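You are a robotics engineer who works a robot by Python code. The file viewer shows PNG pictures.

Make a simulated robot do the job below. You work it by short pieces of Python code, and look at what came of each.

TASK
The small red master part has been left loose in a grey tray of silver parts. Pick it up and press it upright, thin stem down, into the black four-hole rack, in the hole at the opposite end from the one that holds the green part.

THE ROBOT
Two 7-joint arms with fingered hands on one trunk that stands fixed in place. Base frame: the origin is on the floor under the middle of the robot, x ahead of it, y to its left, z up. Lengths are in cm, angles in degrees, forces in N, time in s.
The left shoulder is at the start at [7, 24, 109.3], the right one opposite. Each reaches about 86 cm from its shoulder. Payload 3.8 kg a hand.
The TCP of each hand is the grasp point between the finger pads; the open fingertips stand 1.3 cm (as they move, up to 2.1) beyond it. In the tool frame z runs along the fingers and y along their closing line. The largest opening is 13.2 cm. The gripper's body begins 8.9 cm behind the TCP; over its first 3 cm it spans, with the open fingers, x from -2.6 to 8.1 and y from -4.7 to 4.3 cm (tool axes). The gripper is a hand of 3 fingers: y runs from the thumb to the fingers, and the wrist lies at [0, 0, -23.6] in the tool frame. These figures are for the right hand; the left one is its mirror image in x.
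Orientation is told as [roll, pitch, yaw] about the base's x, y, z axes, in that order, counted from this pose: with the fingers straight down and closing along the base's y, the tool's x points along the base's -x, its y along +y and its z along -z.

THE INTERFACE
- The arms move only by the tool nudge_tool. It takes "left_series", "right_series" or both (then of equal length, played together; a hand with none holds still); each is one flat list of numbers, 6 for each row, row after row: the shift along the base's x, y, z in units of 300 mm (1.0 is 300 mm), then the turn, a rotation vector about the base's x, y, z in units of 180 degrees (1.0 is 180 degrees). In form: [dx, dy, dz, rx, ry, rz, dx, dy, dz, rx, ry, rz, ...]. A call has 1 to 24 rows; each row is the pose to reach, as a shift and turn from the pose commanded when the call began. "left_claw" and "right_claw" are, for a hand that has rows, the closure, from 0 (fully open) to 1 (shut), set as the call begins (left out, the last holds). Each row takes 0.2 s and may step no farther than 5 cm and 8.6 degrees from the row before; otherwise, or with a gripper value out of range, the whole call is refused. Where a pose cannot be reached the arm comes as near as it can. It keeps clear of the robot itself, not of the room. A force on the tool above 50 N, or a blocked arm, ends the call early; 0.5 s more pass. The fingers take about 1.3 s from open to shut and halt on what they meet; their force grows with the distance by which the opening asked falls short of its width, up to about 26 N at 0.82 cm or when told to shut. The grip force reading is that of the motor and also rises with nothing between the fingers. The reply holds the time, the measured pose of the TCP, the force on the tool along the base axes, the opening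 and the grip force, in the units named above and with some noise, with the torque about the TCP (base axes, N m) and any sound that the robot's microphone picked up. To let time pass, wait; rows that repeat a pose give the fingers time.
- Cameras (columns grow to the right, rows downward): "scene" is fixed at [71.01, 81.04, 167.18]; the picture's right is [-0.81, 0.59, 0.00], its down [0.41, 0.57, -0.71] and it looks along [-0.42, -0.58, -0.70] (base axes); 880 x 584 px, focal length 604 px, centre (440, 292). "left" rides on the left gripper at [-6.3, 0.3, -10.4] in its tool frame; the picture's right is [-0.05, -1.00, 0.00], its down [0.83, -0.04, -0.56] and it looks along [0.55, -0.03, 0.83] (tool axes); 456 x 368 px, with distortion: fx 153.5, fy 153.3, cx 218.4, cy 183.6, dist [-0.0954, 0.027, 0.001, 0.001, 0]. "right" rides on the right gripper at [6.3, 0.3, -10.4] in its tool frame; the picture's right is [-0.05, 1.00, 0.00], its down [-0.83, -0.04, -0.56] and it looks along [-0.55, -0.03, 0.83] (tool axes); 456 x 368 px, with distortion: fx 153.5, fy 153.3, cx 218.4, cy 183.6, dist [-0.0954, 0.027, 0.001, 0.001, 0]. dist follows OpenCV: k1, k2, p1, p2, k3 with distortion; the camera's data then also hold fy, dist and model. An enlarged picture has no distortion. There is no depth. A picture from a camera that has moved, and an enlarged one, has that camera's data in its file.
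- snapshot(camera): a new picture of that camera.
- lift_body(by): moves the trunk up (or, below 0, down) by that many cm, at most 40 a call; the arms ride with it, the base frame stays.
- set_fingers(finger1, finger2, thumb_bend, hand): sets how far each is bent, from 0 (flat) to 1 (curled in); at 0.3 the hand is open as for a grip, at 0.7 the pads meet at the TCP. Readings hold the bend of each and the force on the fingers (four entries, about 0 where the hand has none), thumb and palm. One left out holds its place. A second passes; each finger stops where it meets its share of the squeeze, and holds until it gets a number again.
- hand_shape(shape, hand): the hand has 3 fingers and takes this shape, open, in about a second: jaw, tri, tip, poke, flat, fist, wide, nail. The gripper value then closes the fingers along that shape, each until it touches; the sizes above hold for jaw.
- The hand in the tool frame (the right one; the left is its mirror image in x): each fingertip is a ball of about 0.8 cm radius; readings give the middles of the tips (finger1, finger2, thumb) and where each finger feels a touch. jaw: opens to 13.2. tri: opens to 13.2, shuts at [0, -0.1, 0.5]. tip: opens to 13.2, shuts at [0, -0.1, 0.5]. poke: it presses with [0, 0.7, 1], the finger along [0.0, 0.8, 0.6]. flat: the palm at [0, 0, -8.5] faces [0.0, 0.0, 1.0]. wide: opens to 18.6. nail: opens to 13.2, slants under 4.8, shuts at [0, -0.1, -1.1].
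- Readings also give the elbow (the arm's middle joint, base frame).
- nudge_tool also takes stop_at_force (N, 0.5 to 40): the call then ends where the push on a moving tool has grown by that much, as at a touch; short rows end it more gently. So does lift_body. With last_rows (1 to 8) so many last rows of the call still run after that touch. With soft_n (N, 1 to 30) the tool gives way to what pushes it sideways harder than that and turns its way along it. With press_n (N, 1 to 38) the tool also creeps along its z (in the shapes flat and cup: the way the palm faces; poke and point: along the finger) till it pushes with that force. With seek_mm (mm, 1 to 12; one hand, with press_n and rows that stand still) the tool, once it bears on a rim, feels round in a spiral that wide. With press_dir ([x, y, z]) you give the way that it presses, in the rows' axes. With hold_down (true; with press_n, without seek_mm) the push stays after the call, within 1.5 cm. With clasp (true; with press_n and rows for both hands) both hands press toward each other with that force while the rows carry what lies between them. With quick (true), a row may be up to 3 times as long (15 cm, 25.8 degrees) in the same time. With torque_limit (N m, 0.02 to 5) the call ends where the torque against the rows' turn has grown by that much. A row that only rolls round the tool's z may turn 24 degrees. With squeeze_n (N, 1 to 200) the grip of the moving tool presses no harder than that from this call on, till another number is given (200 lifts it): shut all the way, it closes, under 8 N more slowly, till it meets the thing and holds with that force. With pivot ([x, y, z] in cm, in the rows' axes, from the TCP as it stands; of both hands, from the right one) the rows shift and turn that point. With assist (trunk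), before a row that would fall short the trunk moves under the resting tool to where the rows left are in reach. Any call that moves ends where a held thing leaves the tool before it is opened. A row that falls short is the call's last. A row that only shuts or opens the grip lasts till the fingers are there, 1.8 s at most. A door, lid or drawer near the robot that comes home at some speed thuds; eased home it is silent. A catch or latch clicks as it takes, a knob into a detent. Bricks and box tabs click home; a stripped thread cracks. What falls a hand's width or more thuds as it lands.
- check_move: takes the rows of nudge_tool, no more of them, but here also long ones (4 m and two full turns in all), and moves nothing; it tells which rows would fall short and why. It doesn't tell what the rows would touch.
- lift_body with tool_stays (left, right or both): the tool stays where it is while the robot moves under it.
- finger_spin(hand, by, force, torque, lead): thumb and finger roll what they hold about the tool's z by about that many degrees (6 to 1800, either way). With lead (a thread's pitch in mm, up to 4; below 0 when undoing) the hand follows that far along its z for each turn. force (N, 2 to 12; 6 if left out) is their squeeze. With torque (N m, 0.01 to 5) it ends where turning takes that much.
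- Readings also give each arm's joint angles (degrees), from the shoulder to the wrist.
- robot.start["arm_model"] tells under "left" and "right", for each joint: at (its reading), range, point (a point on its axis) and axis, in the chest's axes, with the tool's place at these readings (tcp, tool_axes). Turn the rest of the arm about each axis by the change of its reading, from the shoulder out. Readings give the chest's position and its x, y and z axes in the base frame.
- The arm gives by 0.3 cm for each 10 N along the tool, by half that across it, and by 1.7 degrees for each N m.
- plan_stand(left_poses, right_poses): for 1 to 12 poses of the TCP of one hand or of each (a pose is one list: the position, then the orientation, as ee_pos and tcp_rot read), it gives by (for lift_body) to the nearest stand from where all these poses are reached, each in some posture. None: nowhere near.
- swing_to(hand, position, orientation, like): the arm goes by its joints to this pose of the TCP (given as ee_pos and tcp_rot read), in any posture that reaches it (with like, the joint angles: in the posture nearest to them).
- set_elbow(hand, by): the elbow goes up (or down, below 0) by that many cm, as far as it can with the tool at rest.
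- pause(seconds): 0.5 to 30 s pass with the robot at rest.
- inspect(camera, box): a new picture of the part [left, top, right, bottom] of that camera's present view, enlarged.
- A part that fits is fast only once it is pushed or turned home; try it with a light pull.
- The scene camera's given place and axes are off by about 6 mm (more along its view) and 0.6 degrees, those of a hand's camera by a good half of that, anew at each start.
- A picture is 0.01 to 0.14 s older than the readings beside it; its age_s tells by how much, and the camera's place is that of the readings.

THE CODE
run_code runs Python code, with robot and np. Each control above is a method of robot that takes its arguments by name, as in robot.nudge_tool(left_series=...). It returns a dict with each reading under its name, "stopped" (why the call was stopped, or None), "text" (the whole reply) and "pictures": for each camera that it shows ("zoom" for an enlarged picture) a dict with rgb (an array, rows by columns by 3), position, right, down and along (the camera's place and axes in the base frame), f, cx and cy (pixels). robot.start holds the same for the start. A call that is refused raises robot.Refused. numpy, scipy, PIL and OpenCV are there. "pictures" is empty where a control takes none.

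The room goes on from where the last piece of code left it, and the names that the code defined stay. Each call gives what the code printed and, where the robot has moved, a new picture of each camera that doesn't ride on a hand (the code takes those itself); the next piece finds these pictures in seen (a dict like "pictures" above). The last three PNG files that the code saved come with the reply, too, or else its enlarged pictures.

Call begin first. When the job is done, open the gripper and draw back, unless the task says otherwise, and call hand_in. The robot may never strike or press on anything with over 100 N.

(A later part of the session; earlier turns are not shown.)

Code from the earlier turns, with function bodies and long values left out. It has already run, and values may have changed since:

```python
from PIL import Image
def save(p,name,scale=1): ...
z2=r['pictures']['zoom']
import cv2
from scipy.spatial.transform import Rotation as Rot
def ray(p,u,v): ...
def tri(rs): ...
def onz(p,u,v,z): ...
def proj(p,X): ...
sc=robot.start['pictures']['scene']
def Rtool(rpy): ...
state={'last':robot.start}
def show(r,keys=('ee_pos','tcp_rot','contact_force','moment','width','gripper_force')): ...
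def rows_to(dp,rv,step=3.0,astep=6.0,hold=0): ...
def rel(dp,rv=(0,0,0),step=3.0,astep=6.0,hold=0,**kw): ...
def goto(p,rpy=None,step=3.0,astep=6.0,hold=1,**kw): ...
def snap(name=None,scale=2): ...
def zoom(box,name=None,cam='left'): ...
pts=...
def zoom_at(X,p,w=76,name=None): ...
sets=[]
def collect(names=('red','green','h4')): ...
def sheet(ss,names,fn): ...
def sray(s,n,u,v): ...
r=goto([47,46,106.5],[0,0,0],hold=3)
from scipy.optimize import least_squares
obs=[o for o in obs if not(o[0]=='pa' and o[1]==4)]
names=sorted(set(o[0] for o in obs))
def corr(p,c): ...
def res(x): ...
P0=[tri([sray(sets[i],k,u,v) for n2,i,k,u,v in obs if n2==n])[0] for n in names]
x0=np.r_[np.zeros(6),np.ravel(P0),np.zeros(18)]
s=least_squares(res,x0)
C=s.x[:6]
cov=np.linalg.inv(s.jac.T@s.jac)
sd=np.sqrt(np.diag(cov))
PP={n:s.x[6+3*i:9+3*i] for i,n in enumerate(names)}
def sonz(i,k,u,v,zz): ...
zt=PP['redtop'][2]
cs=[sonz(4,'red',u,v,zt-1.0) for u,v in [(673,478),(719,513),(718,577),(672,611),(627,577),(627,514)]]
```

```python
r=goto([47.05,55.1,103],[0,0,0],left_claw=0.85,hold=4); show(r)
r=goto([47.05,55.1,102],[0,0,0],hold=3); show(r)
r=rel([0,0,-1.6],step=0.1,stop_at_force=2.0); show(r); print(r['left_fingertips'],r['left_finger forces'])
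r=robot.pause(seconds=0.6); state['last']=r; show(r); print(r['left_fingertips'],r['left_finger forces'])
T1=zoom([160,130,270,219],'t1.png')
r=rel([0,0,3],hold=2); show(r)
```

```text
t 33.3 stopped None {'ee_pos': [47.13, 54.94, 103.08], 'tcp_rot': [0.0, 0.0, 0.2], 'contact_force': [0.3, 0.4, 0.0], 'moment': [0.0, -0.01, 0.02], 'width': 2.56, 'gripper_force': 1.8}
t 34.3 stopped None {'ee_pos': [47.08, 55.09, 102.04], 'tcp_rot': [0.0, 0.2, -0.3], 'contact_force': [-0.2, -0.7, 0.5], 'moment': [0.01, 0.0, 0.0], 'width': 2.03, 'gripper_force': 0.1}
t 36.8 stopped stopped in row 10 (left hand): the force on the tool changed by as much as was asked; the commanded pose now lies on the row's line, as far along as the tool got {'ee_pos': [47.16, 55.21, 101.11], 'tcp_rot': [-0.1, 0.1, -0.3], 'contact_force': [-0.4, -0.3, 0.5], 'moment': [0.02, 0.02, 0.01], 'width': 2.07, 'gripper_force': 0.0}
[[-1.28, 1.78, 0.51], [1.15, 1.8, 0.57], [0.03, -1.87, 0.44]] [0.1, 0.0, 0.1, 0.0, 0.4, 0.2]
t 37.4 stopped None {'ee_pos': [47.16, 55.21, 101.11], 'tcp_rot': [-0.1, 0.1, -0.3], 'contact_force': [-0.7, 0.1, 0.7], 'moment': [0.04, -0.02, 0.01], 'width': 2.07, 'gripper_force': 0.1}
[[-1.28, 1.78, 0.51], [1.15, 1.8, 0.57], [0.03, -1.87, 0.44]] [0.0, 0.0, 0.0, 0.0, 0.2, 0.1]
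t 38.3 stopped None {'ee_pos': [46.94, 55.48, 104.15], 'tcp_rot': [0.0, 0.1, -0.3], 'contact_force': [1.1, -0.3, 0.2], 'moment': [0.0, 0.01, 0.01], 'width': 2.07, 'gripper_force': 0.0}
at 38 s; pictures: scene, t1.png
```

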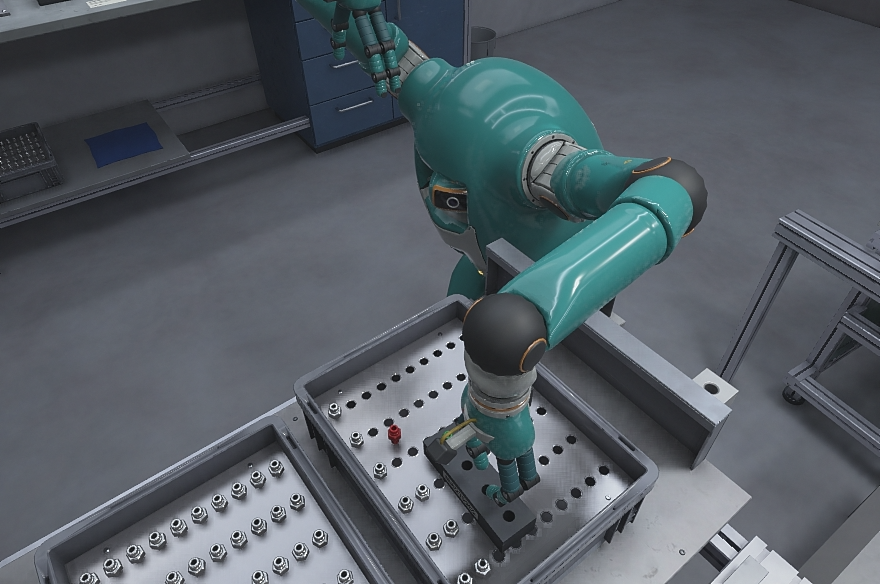

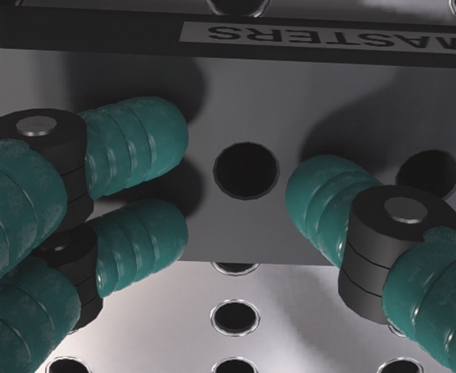

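```python
r=goto([47.05,55.1,101.6],[0,0,0],hold=3,step=1); show(r)
r=rel([0,0,-1.0],step=0.06,stop_at_force=4.0); show(r); print(r['left_fingertips'],r['left_finger forces'])
r=robot.pause(seconds=0.6); state['last']=r; show(r); print(r['left_fingertips'],r['left_finger forces'])
T1=zoom([160,130,270,219],'t1.png')
def overlay(p,Xs,name,scale=2,rad=None):
    im=cv2.resize(p['rgb'],None,fx=scale,fy=scale,interpolation=cv2.INTER_CUBIC).copy(); q=corr(p,C)
    for i,X in enumerate(Xs):
        uv=(proj(q,X)+0.5)*scale-0.5; cv2.drawMarker(im,(int(uv[0]),int(uv[1])),(255,255,0),cv2.MARKER_CROSS,10,1)
        if rad and rad[i]:
            dd=(np.array(X)-q['position'])@q['along']; cv2.circle(im,(int(uv[0]),int(uv[1])),int(rad[i]*q['f']/dd*scale),(255,255,0),1)
    Image.fromarray(im).save(name)
def tips(r): return [np.array(r['left_ee_pos'])+Rtool(r['left_tcp_rot'])@np.array(t) for t in r['left_fingertips']]
overlay(T1,tips(r)+[PP['h3']],'t1.png',rad=[.8,.8,.8,0]); print(tips(r))
r=rel([0,0,3.5],hold=2,step=1); show(r)
```

```text
t 39.5 stopped None {'ee_pos': [47.02, 54.99, 101.38], 'tcp_rot': [0.0, 0.1, -0.3], 'contact_force': [-0.2, 0.1, 0.4], 'moment': [0.01, 0.03, 0.03], 'width': 2.07, 'gripper_force': 0.1}
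t 42.3 stopped stopped in row 11 (left hand): the force on the tool changed by as much as was asked; the commanded pose now lies on the row's line, as far along as the tool got {'ee_pos': [47.27, 54.86, 101.15], 'tcp_rot': [0.0, 0.1, 0.2], 'contact_force': [1.3, -0.8, 0.8], 'moment': [-0.02, -0.02, 0.02], 'width': 2.06, 'gripper_force': 0.0}
[[-1.28, 1.78, 0.51], [1.15, 1.8, 0.57], [0.03, -1.87, 0.44]] [0.0, 0.1, 0.1, 0.0, 0.5, 0.0]
t 42.9 stopped None {'ee_pos': [47.27, 54.86, 101.15], 'tcp_rot': [0.0, 0.1, 0.2], 'contact_force': [0.5, 0.0, 0.4], 'moment': [0.01, -0.01, 0.01], 'width': 2.06, 'gripper_force': 0.1}
[[-1.28, 1.78, 0.51], [1.15, 1.8, 0.57], [0.03, -1.87, 0.44]] [0.1, 0.0, 0.0, 0.0, 0.4, 0.1]
[array([ 48.54288678,  56.64445408, 100.63776676]), array([ 46.11273075,  56.65597132, 100.582008  ]), array([ 47.24575981,  52.98990399, 100.71005303])]
t 44.1 stopped None {'ee_pos': [47.1, 54.92, 104.64], 'tcp_rot': [0.0, 0.1, 0.1], 'contact_force': [0.0, -0.1, 0.9], 'moment': [-0.02, 0.0, 0.02], 'width': 2.05, 'gripper_force': 0.1}
at 44 s; pictures: scene, t1.png
```

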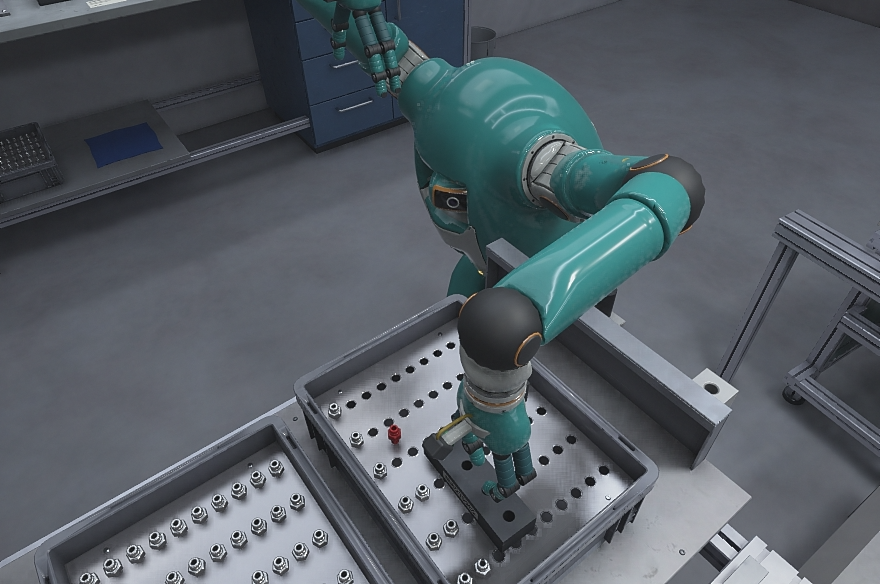

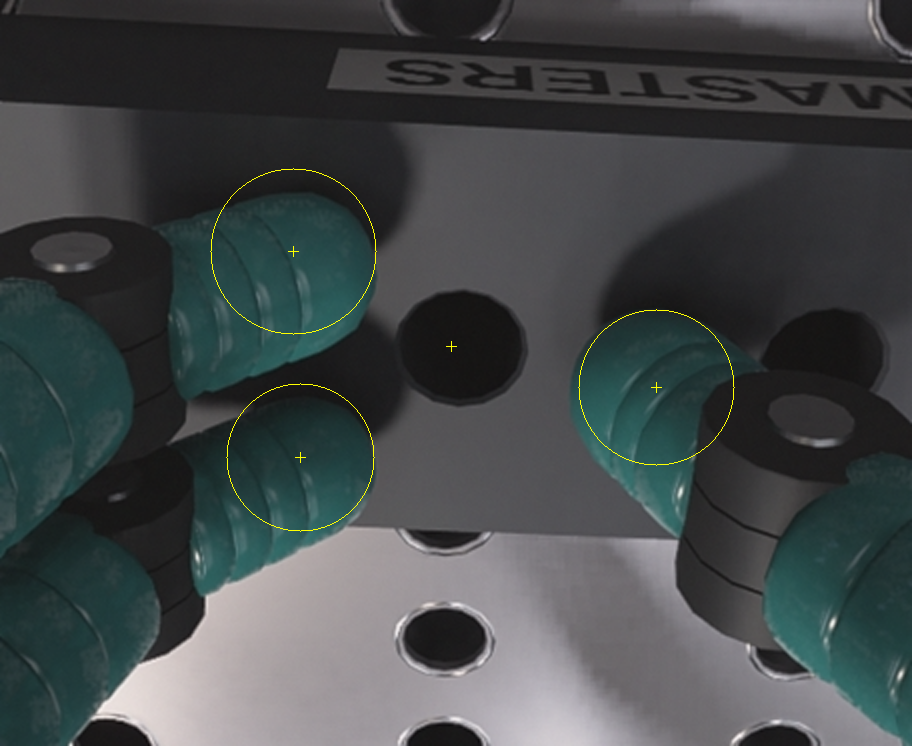

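```python
def fine(p,rpy=(0,0,0),tol=0.04,n=4,**kw):
    for i in range(n):
        c=state['last']; e=np.array(p)-np.array(c['left_ee_pos'])
        if np.linalg.norm(e)<tol and i>0: break
        goto(p,rpy,step=0.6,hold=3,**kw)
    show(state['last']); return state['last']
r=goto([51.55,41.1,105],[0,0,0],hold=2,step=2,left_claw=0.78); show(r)
r=fine([51.55,41.1,102.0])
p=snap(); 
G1=zoom([160,115,270,204]); overlay(G1,tips(r)+[PP['redtop']],'g1.png',rad=[.8,.8,.8,0.55])
S1=zoom([350,390,450,457],'s1.png',cam='scene')
```

```text
t 46.3 stopped None {'ee_pos': [51.65, 41.16, 104.91], 'tcp_rot': [0.1, 0.1, 0.2], 'contact_force': [-0.7, 1.1, -0.3], 'moment': [0.01, 0.03, 0.02], 'width': 3.01, 'gripper_force': 0.1}
t 50.6 stopped None {'ee_pos': [51.52, 41.16, 101.97], 'tcp_rot': [-0.3, -0.2, 0.2], 'contact_force': [0.2, 0.9, 0.3], 'moment': [0.0, 0.02, 0.03], 'width': 3.01, 'gripper_force': 0.0}
at 51 s; pictures: scene, g1.png, s1.png
```

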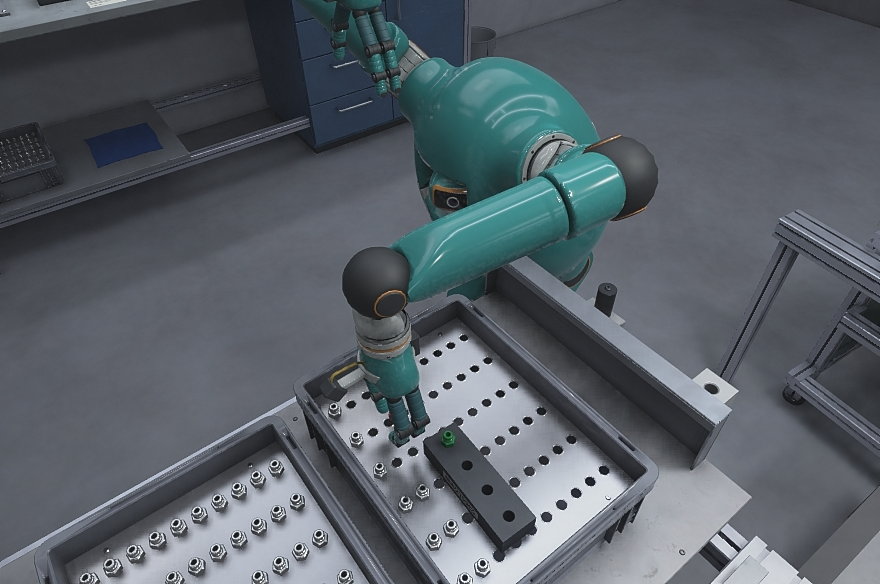

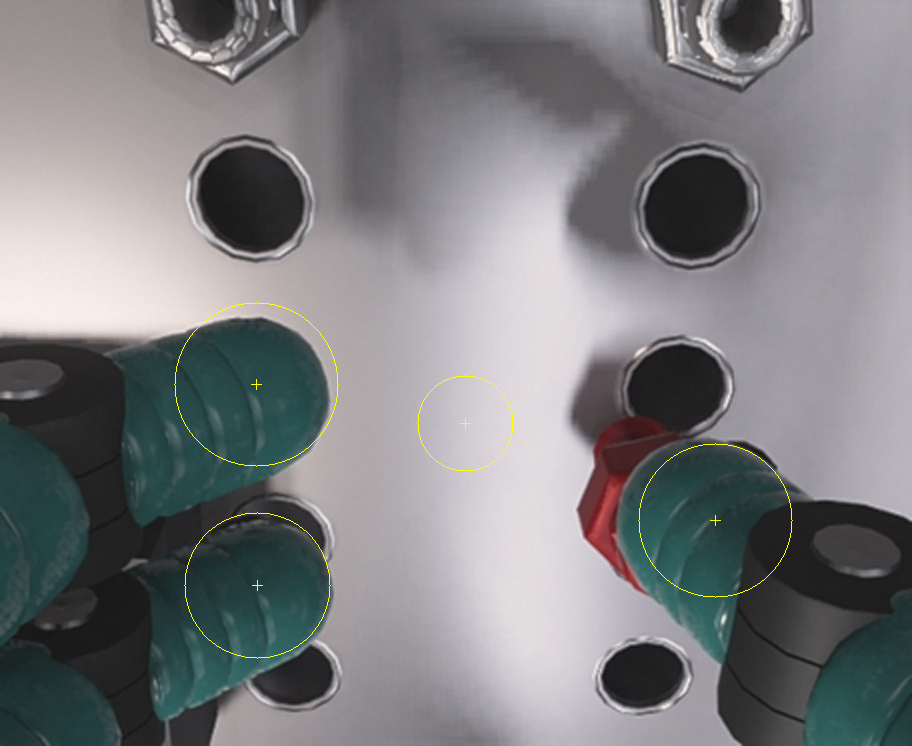

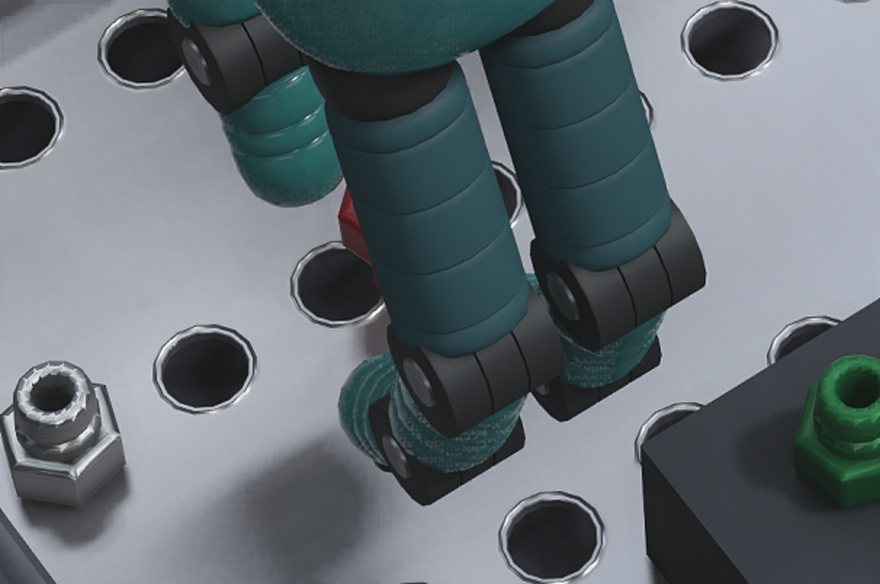

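```python
r=rel([0,0,3.5],step=1,hold=2); show(r)
r=goto([48,44,106],[0,0,0],hold=3,step=2,left_claw=0.2); show(r)
pts['red']=np.array([50,39.5,98.5])
n0=len(sets)
collect()
S1=zoom([350,390,450,457],'s1.png',cam='scene')
r=goto([53,37,106],[0,0,0],hold=3,step=2); show(r); collect()
r=goto([46,38,106],[0,0,0],hold=3,step=2); show(r); collect()
sheet(sets[n0:],['full','red','green','h4'],'s.png')
```

```text
t 51.9 stopped None {'ee_pos': [51.57, 41.13, 105.44], 'tcp_rot': [-0.4, -0.1, 0.2], 'contact_force': [0.2, 0.4, -0.3], 'moment': [0.0, -0.02, 0.02], 'width': 3.01, 'gripper_force': 0.0}
t 53.3 stopped None {'ee_pos': [47.91, 44.02, 106.08], 'tcp_rot': [0.0, 0.1, 0.2], 'contact_force': [0.2, -0.3, 0.5], 'moment': [0.0, 0.0, -0.02], 'width': 10.43, 'gripper_force': 0.1}
t 54.9 stopped None {'ee_pos': [53.01, 36.86, 106.03], 'tcp_rot': [0.2, -0.1, 0.0], 'contact_force': [0.0, -0.4, -1.3], 'moment': [-0.03, 0.01, -0.02], 'width': 10.43, 'gripper_force': 0.0}
t 56.4 stopped None {'ee_pos': [46.04, 38.01, 105.95], 'tcp_rot': [-0.2, -0.1, -0.3], 'contact_force': [-0.7, 0.4, 0.4], 'moment': [0.02, -0.01, -0.02], 'width': 10.43, 'gripper_force': 0.0}
at 56 s; pictures: scene, s1.png, s.png
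```

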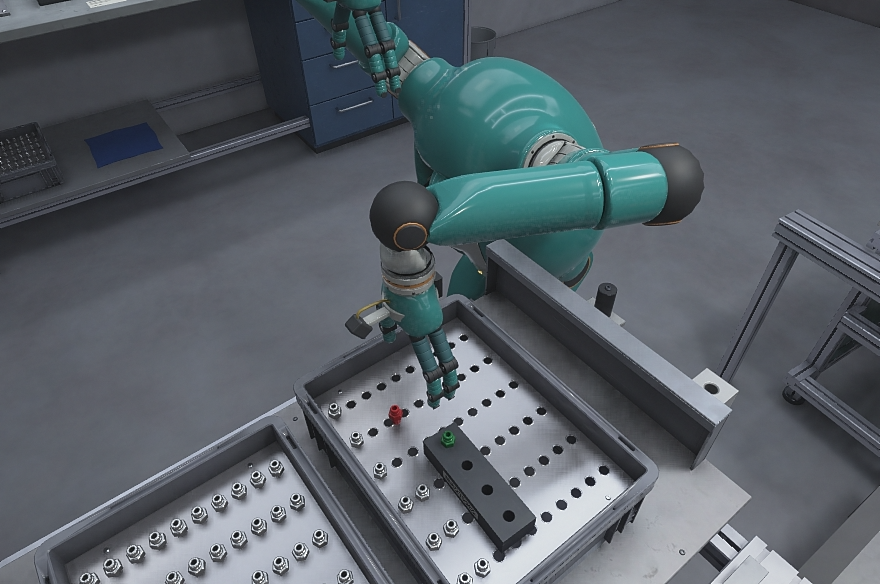

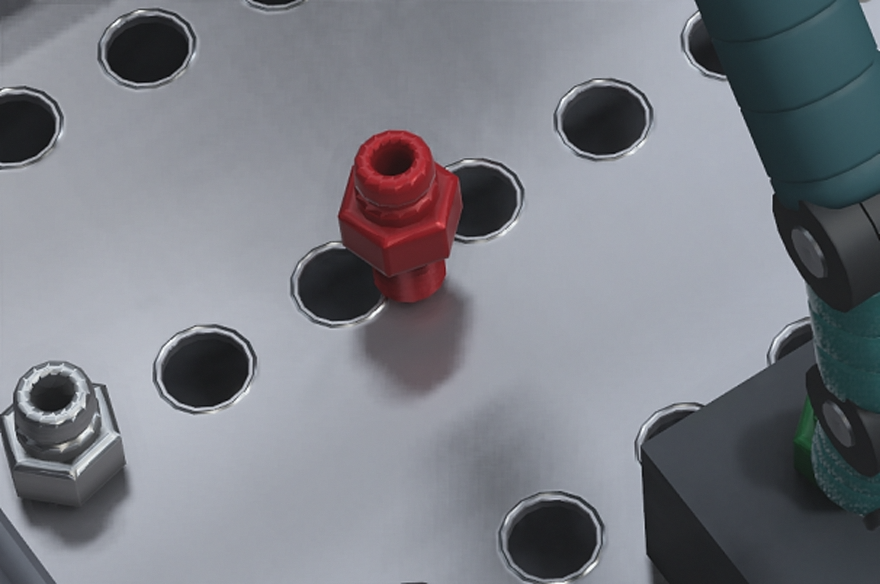

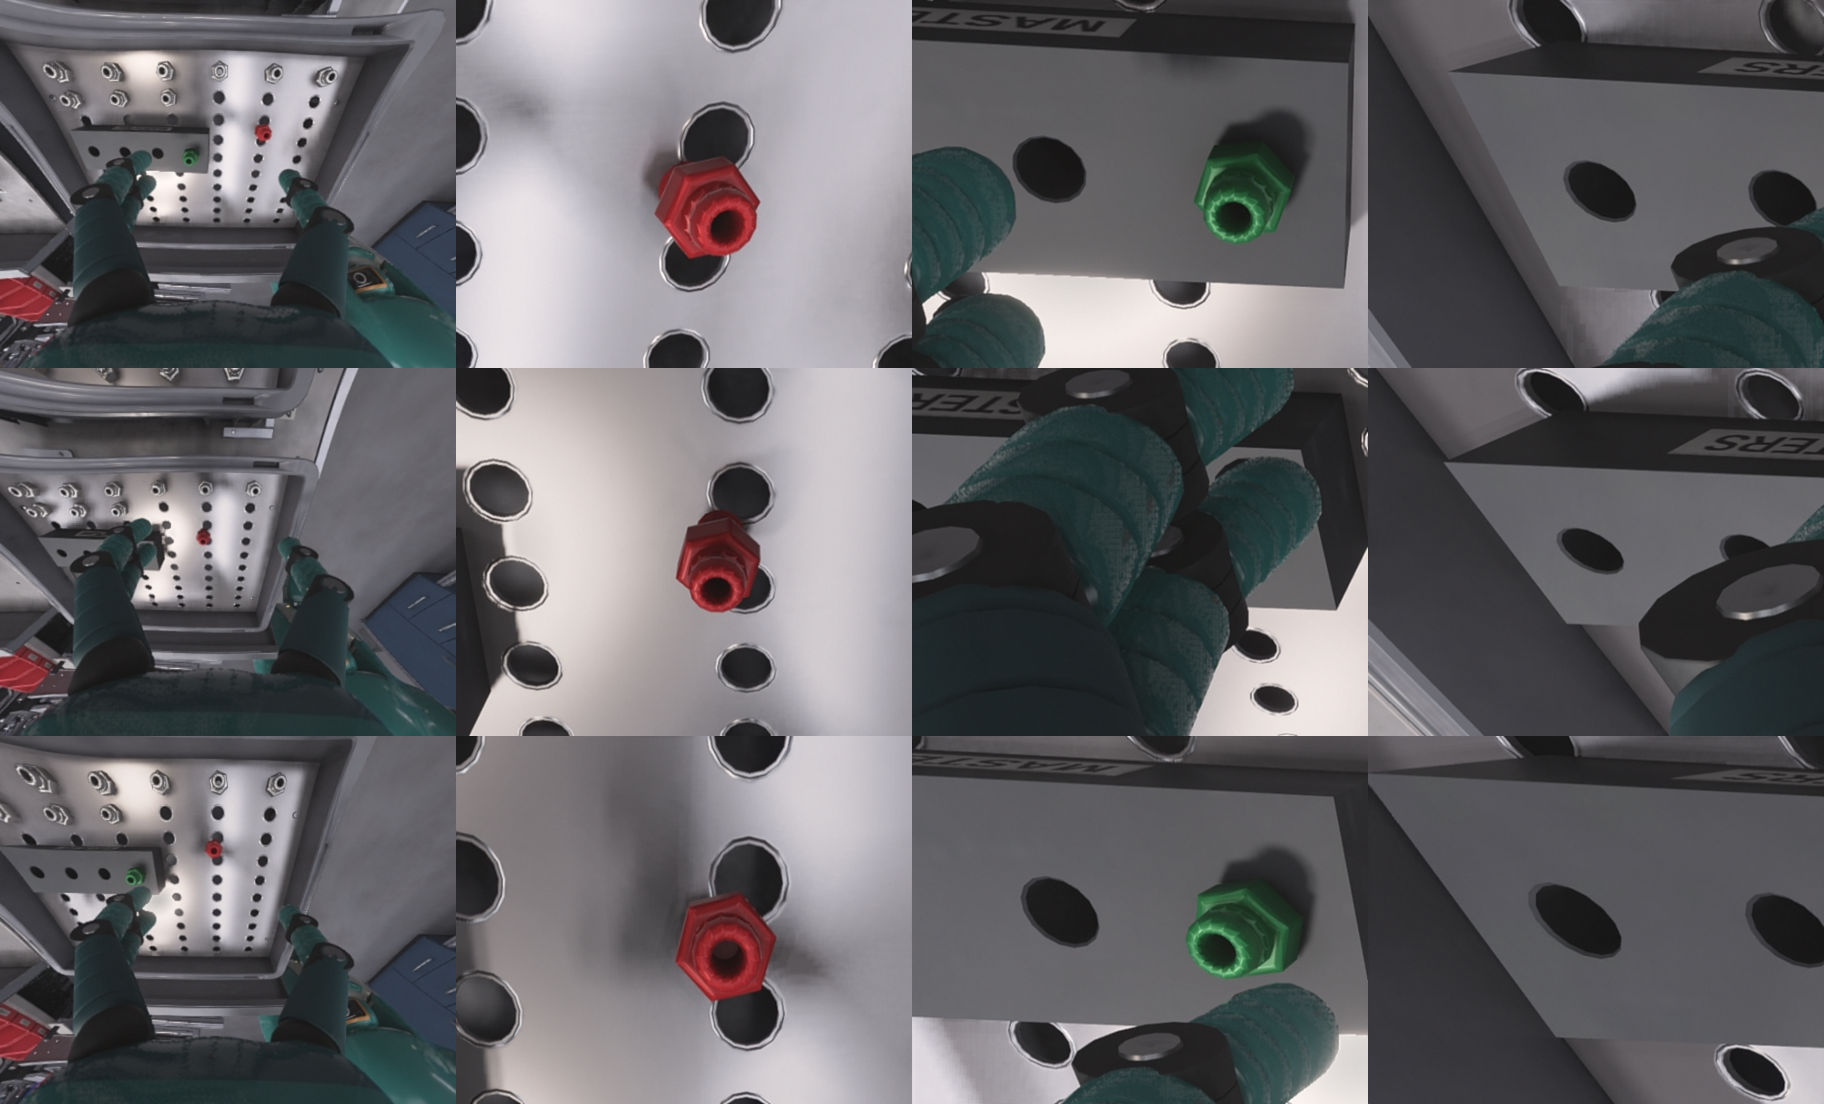

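```python
def cray(i,k,u,v):
    p=corr(sets[i][k],C); H,W=p['rgb'].shape[:2]
    return ray(p,(u%456)*W/456,(v%368)*H/368)
rt,e=tri([cray(n0,'red',728,223),cray(n0+1,'red',716,589),cray(n0+2,'red',726,961)]); print(rt,e)
print('h4',tri([cray(n0,'h4',1599,190),cray(n0+1,'h4',1590,550),cray(n0+2,'h4',1578,920)]))
print([sonz(n0+i,'h4',u,v,99.72).round(2) for i,(u,v) in enumerate([(1599,190),(1590,550),(1578,920)])])
cs=[sonz(n0+2,'red',u,v,rt[2]-1.0) for u,v in [(741,895),(776,939),(762,992),(714,1001),(677,960),(689,905)]]
print(np.mean(cs,0))
for c in cs: d=c[:2]-np.mean(cs,0)[:2]; print(np.linalg.norm(d).round(2),np.degrees(np.arctan2(d[1],d[0])).round(1))
```

```text
[49.79917521 38.57538456 99.59792801] [0.06773662664590038, 0.09067213124298758, 0.06758182109594331]
h4 (array([46.98063933, 59.2658485 , 99.48147627]), [0.05339723930806097, 0.0509501108868438, 0.0055607795407344295])
[array([47.05, 59.02, 99.72]), array([47.2 , 58.99, 99.72]), array([47.06, 58.98, 99.72])]
[49.76708976 38.59168309 98.59792801]
0.98 -13.9
0.96 -76.0
1.03 -135.7
0.97 167.2
0.97 103.7
1.03 44.5
at 56 s; pictures: none, as the robot has not moved
```

```python
print([sonz(n0+i,'red',u,v,99.73).round(2) for i,(u,v) in enumerate([(728,223),(716,589),(726,961)])])
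red=np.array([49.85,38.55,99.73]); yaw=-15; Rg=Rtool([0,0,yaw])
g=red-Rg@np.array([0,0.22,0]); 
r=goto([g[0],g[1],105],[0,0,yaw],hold=2,step=2,left_claw=0.76); show(r)
r=fine([g[0],g[1],102.0],[0,0,yaw])
G1=zoom([178,125,254,186]); overlay(G1,tips(r)+[red,red-[0,0,3]],'g1.png',rad=[.8,.8,.8,0.55,0.5])
```

```text
[array([49.83, 38.55, 99.73]), array([49.96, 38.62, 99.73]), array([49.75, 38.58, 99.73])]
t 57.9 stopped None {'ee_pos': [49.8, 38.4, 104.88], 'tcp_rot': [0.2, 0.2, -14.9], 'contact_force': [-0.3, -0.2, -0.7], 'moment': [-0.07, -0.01, 0.0], 'width': 3.44, 'gripper_force': 0.0}
t 62.4 stopped None {'ee_pos': [49.82, 38.18, 102.01], 'tcp_rot': [0.1, 0.1, -15.4], 'contact_force': [0.3, 0.0, 0.3], 'moment': [-0.01, 0.03, 0.01], 'width': 3.26, 'gripper_force': 0.1}
at 62 s; pictures: scene, g1.png
```

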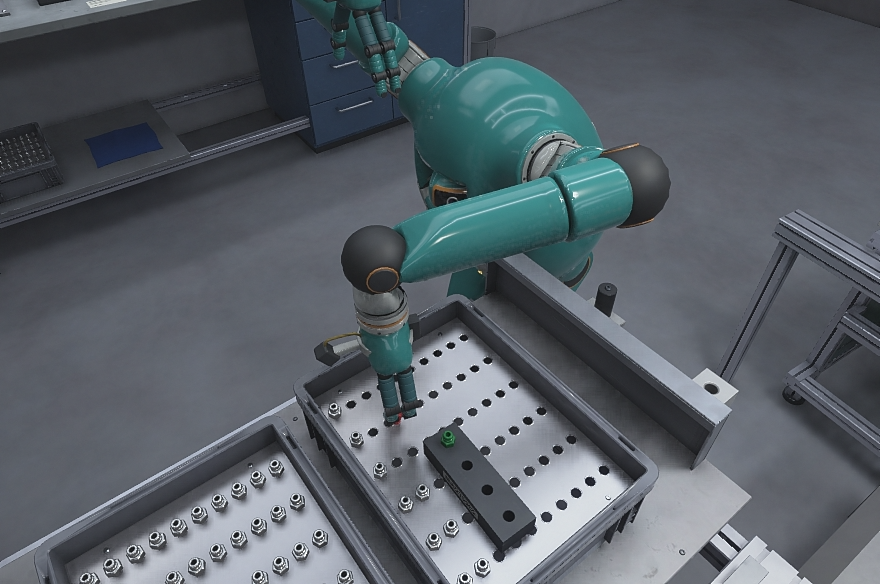

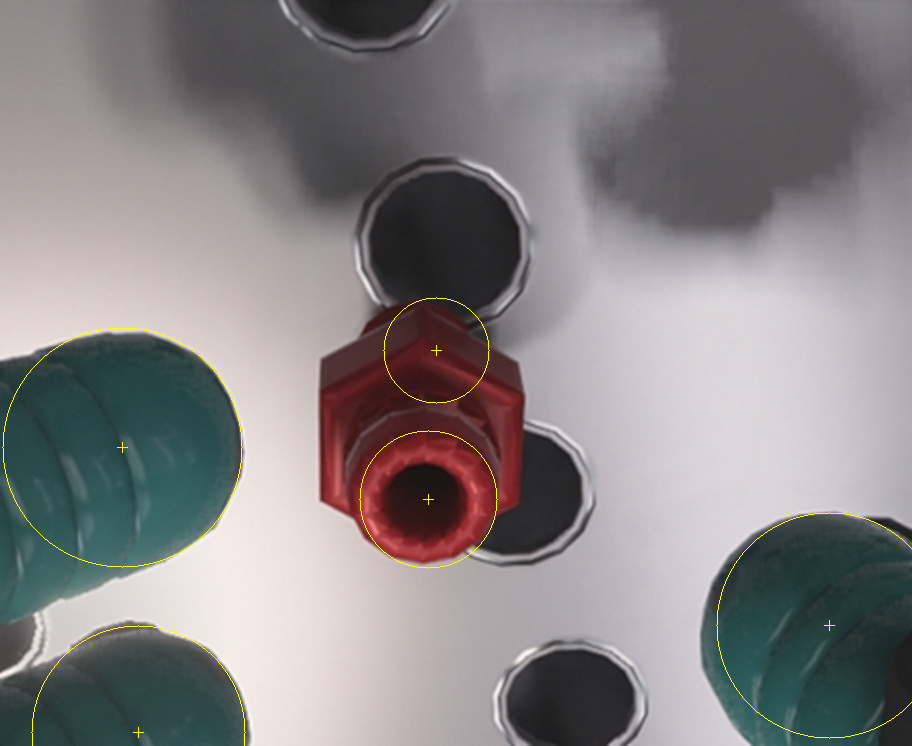

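```python
red=onz(corr(G1,C),422/2,498/2,99.73); print(red)
g=red-Rg@np.array([0,0.2,0])
r=goto([g[0],g[1],99.15],[0,0,yaw],step=0.4,hold=3); show(r)
def part_in_tool(p,u,v,zw):
    X=onz(corr(p,C),u,v,zw); return X,Rtool(p['rpy']).T@(X-p['tcp'])
G2=zoom([178,145,254,206]); overlay(G2,tips(r)+[red,red-[0,0,3]],'g2.png',rad=[.8,.8,.8,0.55,0.5]); print(g)
```

```text
[49.86344685 38.59313833 99.73      ]
t 64.7 stopped None {'ee_pos': [49.7, 38.4, 99.18], 'tcp_rot': [-0.1, -0.1, -15.2], 'contact_force': [-0.4, -0.4, -0.2], 'moment': [0.0, 0.02, 0.0], 'width': 3.26, 'gripper_force': 0.2}
[49.81168304 38.39995317 99.73      ]
at 65 s; pictures: scene, g2.png
```

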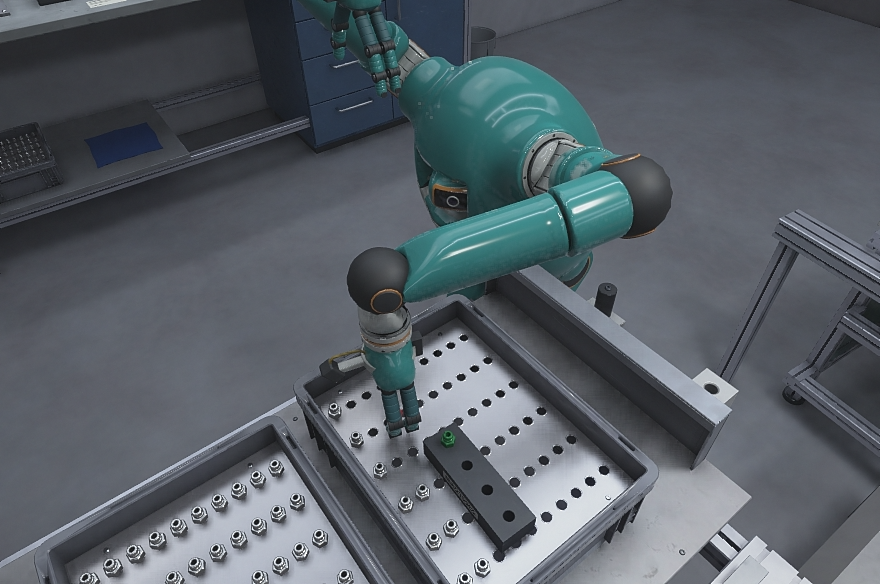

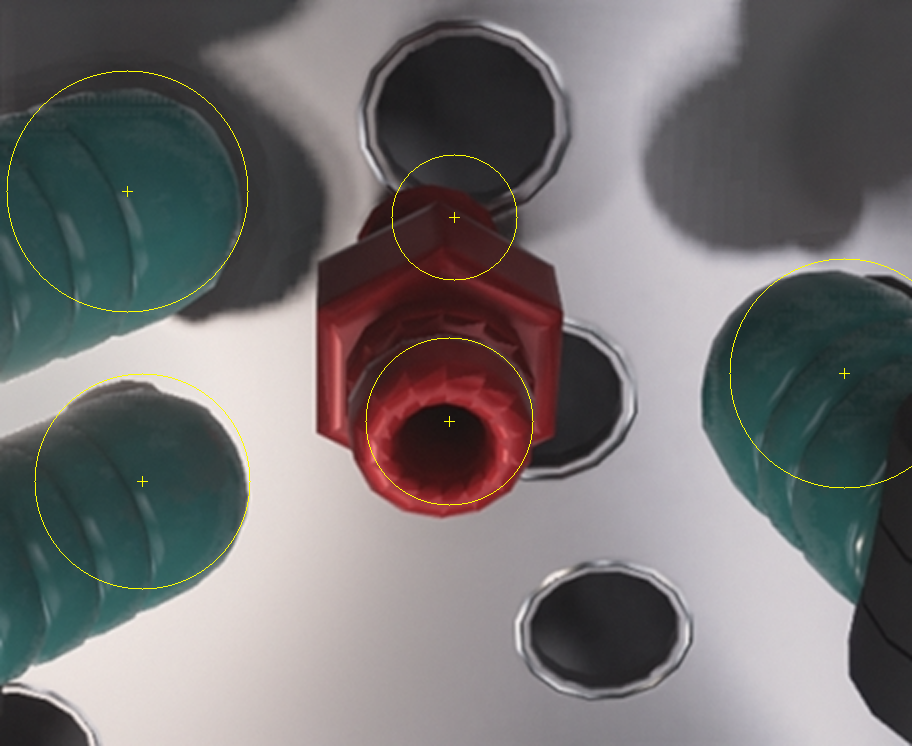

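```python
Ps=[];Rs=[]
for s_ in sets:
    p=s_['full']; Rt=Rtool(p['rpy']); Ps.append(Rt.T@(p['position']-p['tcp'])); Rs.append(Rt.T@np.array([p['right'],p['down'],p['along']]).T)
print(np.round(Ps,2))
Pc=np.mean(Ps,0); Rc=Rot.from_matrix(Rs).mean().as_matrix()
def toolcam(p):
    q=dict(p); q['position']=Pc.copy(); q['right'],q['down'],q['along']=Rc.T
    return corr(q,C)
def ovt(p,Xs,name,rad,scale=2):
    q=dict(p); q['position']=Pc.copy(); q['right'],q['down'],q['along']=Rc.T
    overlay(q,Xs,name,scale,rad)
print(onz(toolcam(G1),422/2,498/2,102.01-99.73), onz(toolcam(G2),441/2,445/2,99.18-99.73))
for G in (G1,G2): print(Rtool(G['rpy']).T@(G['position']-G['tcp']))
ovt(G2,[np.array(t) for t in r['left_fingertips']]+[[0,0.2,-0.55],[0,0.2,2.45]],'g2.png',rad=[.8,.8,.8,0.55,0.5])
print(r['left_fingertips'])
```

```text
[[ -6.27   0.55 -10.41]
 [ -6.39   0.33 -10.37]
 [ -6.38   0.44 -10.48]
 [ -6.46   0.44 -10.37]
 [ -6.26   0.5  -10.48]
 [ -6.49   0.45 -10.37]
 [ -6.31   0.33 -10.5 ]
 [ -6.52   0.46 -10.37]
 [ -6.34   0.51 -10.48]]
[-0.01789047  0.42260663  2.28      ] [-0.11390438  0.22324694 -0.55      ]
[ -6.33747916   0.44142505 -10.54032266]
[ -6.23278071   0.48877565 -10.50000681]
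[[-1.16, 2.4, 0.44], [1.22, 2.44, 0.54], [-0.07, -2.51, 0.36]]
at 65 s; pictures: g2.png
```

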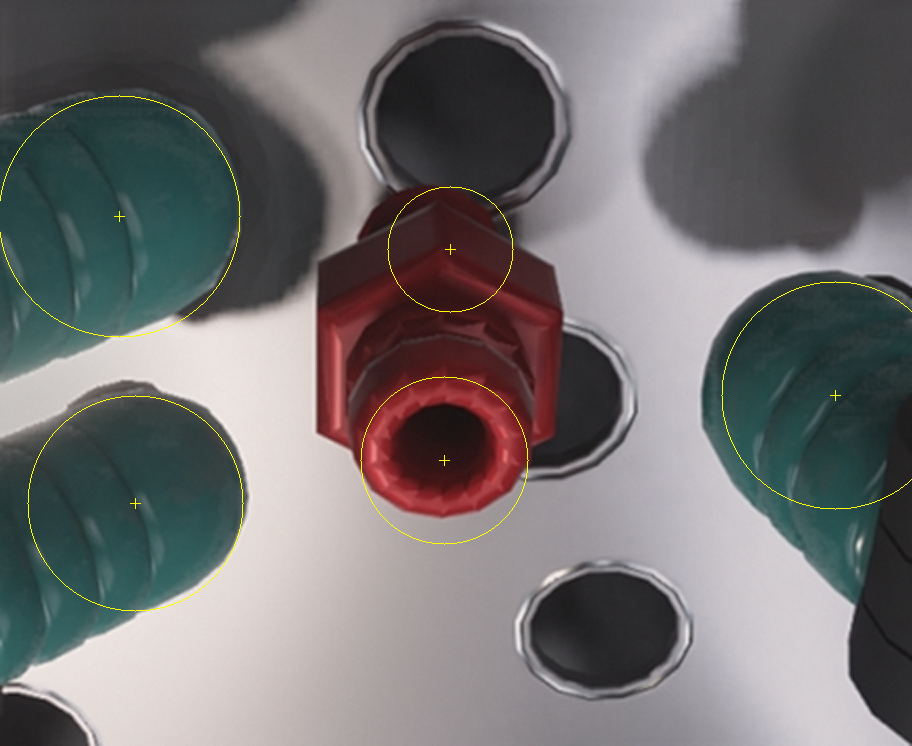

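```python
r=rel([0,0,0],left_claw=0.86,hold=3,squeeze_n=5); show(r)
G3=zoom([178,145,254,206],'g3.png')
r=rel([0,0,0],left_claw=1.0,hold=8,squeeze_n=5); show(r); print(r['left_fingertips'],r['left_finger forces'])
G4=zoom([178,145,254,206]); ovt(G4,[np.array(t) for t in r['left_fingertips']]+[[0,0.2,-0.55],[0,0.2,2.45]],'g4.png',rad=[.8,.8,.8,0.55,0.5])
print(r['text'])
```

```text
t 66.3 stopped None {'ee_pos': [49.7, 38.4, 99.19], 'tcp_rot': [-0.1, -0.1, -15.2], 'contact_force': [-0.2, -0.8, -0.1], 'moment': [0.05, 0.01, 0.01], 'width': 1.83, 'gripper_force': 0.1}
t 68.5 stopped None {'ee_pos': [49.7, 38.4, 99.18], 'tcp_rot': [-0.1, -0.1, -15.2], 'contact_force': [0.1, -0.3, -0.6], 'moment': [0.0, 0.0, 0.01], 'width': 0.61, 'gripper_force': 3.5}
[[-1.15, 0.81, 0.52], [1.17, 1.41, 0.55], [0.02, -1.37, 0.37]] [2.9, 3.4, 0.0, 0.0, 4.2, 0.0]
clock: 68.5
left_ee_pos: [49.7, 38.4, 99.18]
left_tcp_rot: [-0.1, -0.1, -15.2]
left_contact_force: [0.1, -0.3, -0.6]
left_mean force: [-0.18, 0.16, 0.26]
left_moment: [0.0, 0.0, 0.01]
left_width: 0.61
left_gripper_force: 3.5
left_shape: jaw
left_bend: [0.69, 0.66, 0.68]
left_finger forces: [2.9, 3.4, 0.0, 0.0, 4.2, 0.0]
left_fingertips: [[-1.15, 0.81, 0.52], [1.17, 1.41, 0.55], [0.02, -1.37, 0.37]]
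left_touch: [[-0.67, 0.57, 0.52], [0.63, 1.09, 0.65], [0.01, -0.59, 0.49]]
left_joint angles: [-24.5, 134.3, 44.8, 86.9, -56.8, 79.7, -84.4]
left_elbow: [21.19, 46.45, 126.66]
right_ee_pos: [30.34, 2.26, 128.31]
right_tcp_rot: [0.0, -0.1, 0.0]
right_contact_force: [0.1, -0.6, 1.1]
right_mean force: [-0.08, 0.13, 0.06]
right_moment: [0.0, 0.0, 0.0]
right_width: 13.19
right_gripper_force: 0.0
right_shape: jaw
right_bend: [0.3, 0.3, 0.3]
right_finger forces: [0.1, 0.0, 0.0, 0.1, 0.0, 0.1]
right_fingertips: [[1.16, 7.47, 0.5], [-1.19, 7.31, 0.51], [0.0, -7.49, 0.35]]
right_joint angles: [160.3, 40.0, -68.0, 77.7, 137.4, -114.8, -0.4]
right_elbow: [28.3, -23.92, 137.56]
left joints allow a turn about the tool's z of: [90.0, -260.0]
trunk travel left (down, up): [-40.0, 8.1]
chest position: [3.34, -0.0, 110.23]
chest axes: [[0.917, 0.0, -0.3988], [0.0, 1.0, 0.0], [0.3988, 0.0, 0.917]]
at 69 s; pictures: scene, g3.png, g4.png
```

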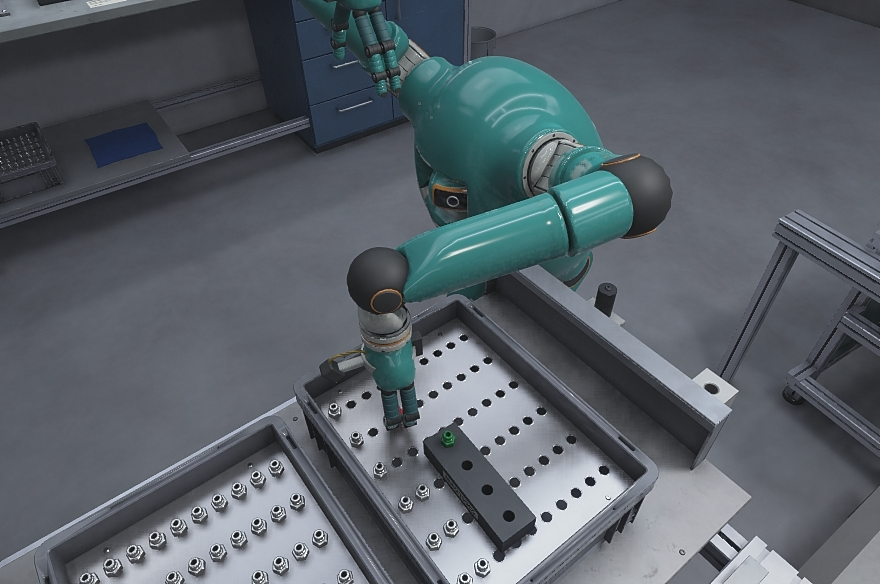

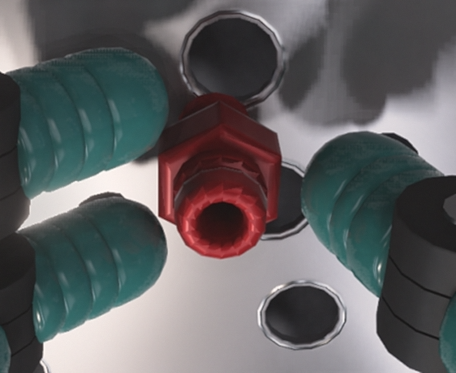

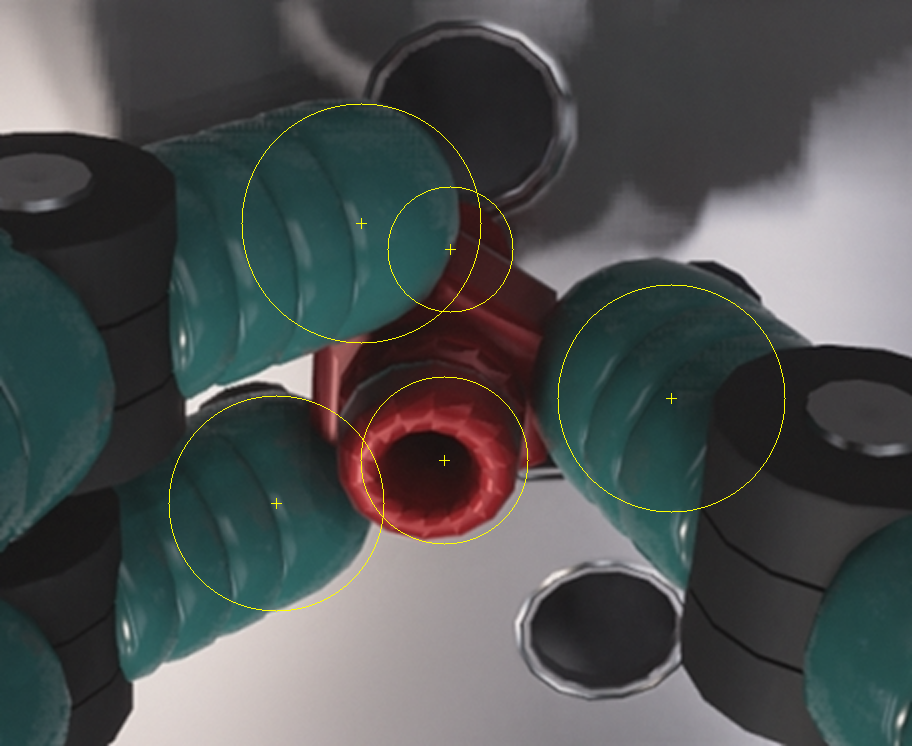

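```python
r=rel([0,0,0],left_claw=1.0,hold=4,squeeze_n=9); show(r); print(r['left_fingertips'],r['left_finger forces'],r.get('left_touch'))
G5=zoom([178,145,254,206],'g5.png')
r=rel([0,0,6],step=0.6,hold=2); show(r); print(r['left_fingertips'],r['left_finger forces'],r.get('left_touch'))
G6=zoom([178,145,254,206]); ovt(G6,[[0,0.2,-0.55],[0,0.2,2.45]],'g6.png',rad=[0.55,0.5])
u,v=proj(sc,np.array(r['left_ee_pos'])-[0,0,1]); S2=zoom([u-73,v-49,u+73,v+49],'s2.png',cam='scene')
```

```text
t 69.6 stopped None {'ee_pos': [49.7, 38.4, 99.18], 'tcp_rot': [-0.1, -0.1, -15.2], 'contact_force': [0.8, 0.9, 1.0], 'moment': [0.04, -0.02, -0.01], 'width': 0.69, 'gripper_force': 5.8}
[[-1.15, 0.81, 0.52], [1.2, 1.25, 0.47], [0.06, -1.18, 0.39]] [4.3, 4.1, 0.2, 0.1, 6.1, 0.1] [[-0.57, 0.65, 0.48], [0.71, 0.95, 0.47], [0.03, -0.54, 0.41]]
t 72.3 stopped None {'ee_pos': [49.68, 38.41, 105.09], 'tcp_rot': [-0.1, -0.1, -15.2], 'contact_force': [-0.5, 0.6, -0.3], 'moment': [0.03, 0.01, 0.02], 'width': 0.69, 'gripper_force': 5.8}
[[-1.15, 0.81, 0.52], [1.2, 1.25, 0.47], [0.06, -1.18, 0.39]] [4.4, 4.1, 0.1, 0.0, 6.0, 0.0] [[-0.57, 0.62, 0.5], [0.72, 1.04, 0.48], [-0.01, -0.57, 0.42]]
at 72 s; pictures: scene, g5.png, g6.png, s2.png
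```

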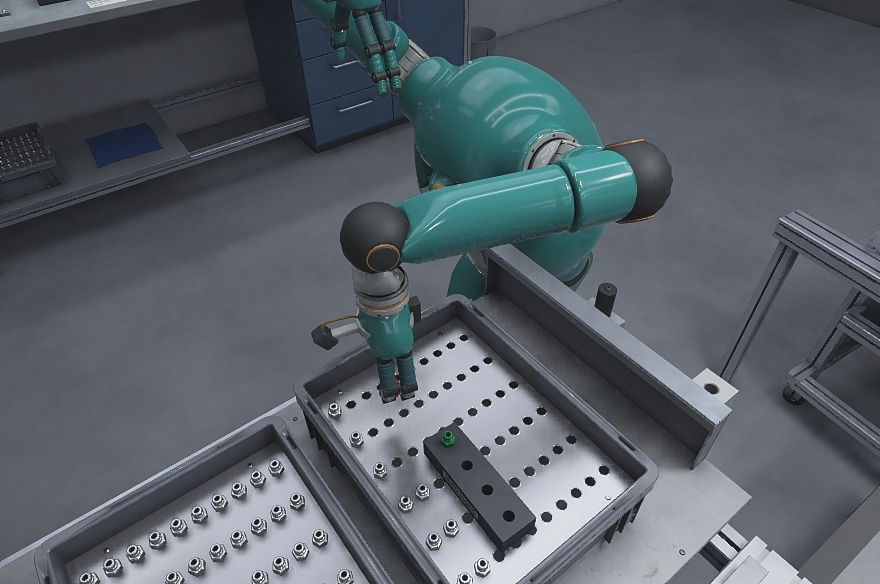

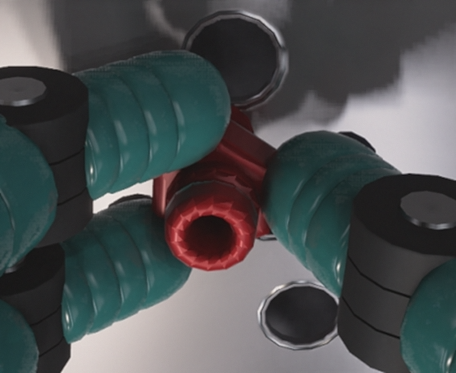

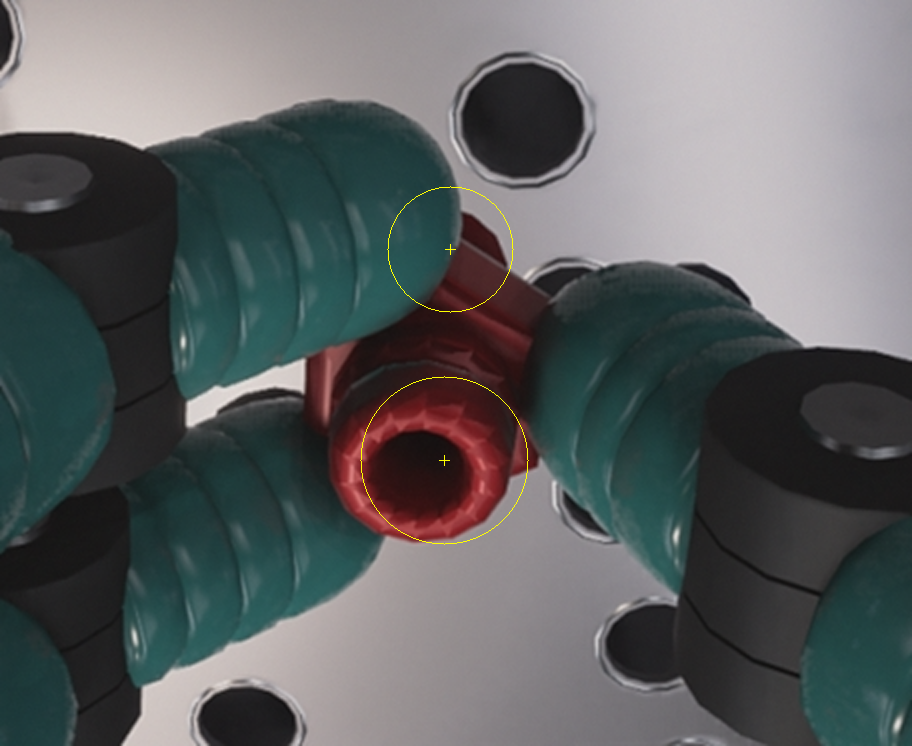

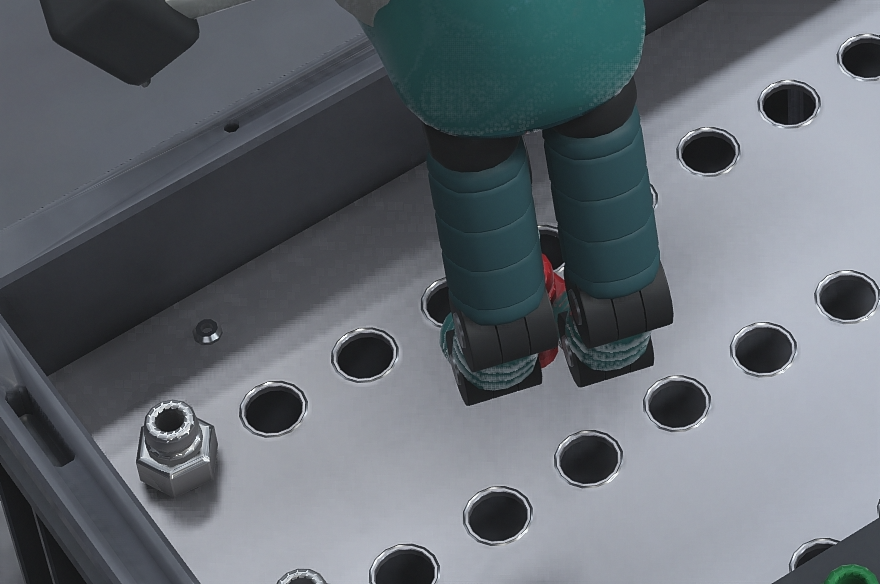

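```python
r=goto([44.5,58.8,106],[0,0,yaw],step=1.5,hold=2); show(r)
p1=snap('l.png'); H1=zoom_at(PP['h4'],p1); overlay(H1,[PP['h4']],'h1.png',rad=[0.7])
u,v=proj(sc,[46,61,100]); S2=zoom([u-110,v-73,u+110,v+73],'s2.png',cam='scene')
print(r['left_finger forces'])
```

```text
t 75.8 stopped None {'ee_pos': [44.48, 58.84, 106.08], 'tcp_rot': [-0.1, -0.1, -14.6], 'contact_force': [-0.4, -0.5, -0.7], 'moment': [0.01, 0.03, 0.01], 'width': 0.63, 'gripper_force': 6.2}
Traceback (most recent call last):
  File "code19", line 4, in <module>
    u,v=proj(sc,[46,61,100]); S2=zoom([u-110,v-73,u+110,v+73],'s2.png',cam='scene')
                                 ~~~~^^^^^^^^^^^^^^^^^^^^^^^^^^^^^^^^^^^^^^^^^^^^^^
  File "code4", line 3, in zoom
    r=robot.inspect(camera=cam,box=[int(b) for b in box]); p=r['pictures']['zoom']
Refused: 594 is not a number from 0 to 584
at 76 s; pictures: scene, l.png, h1.png
```

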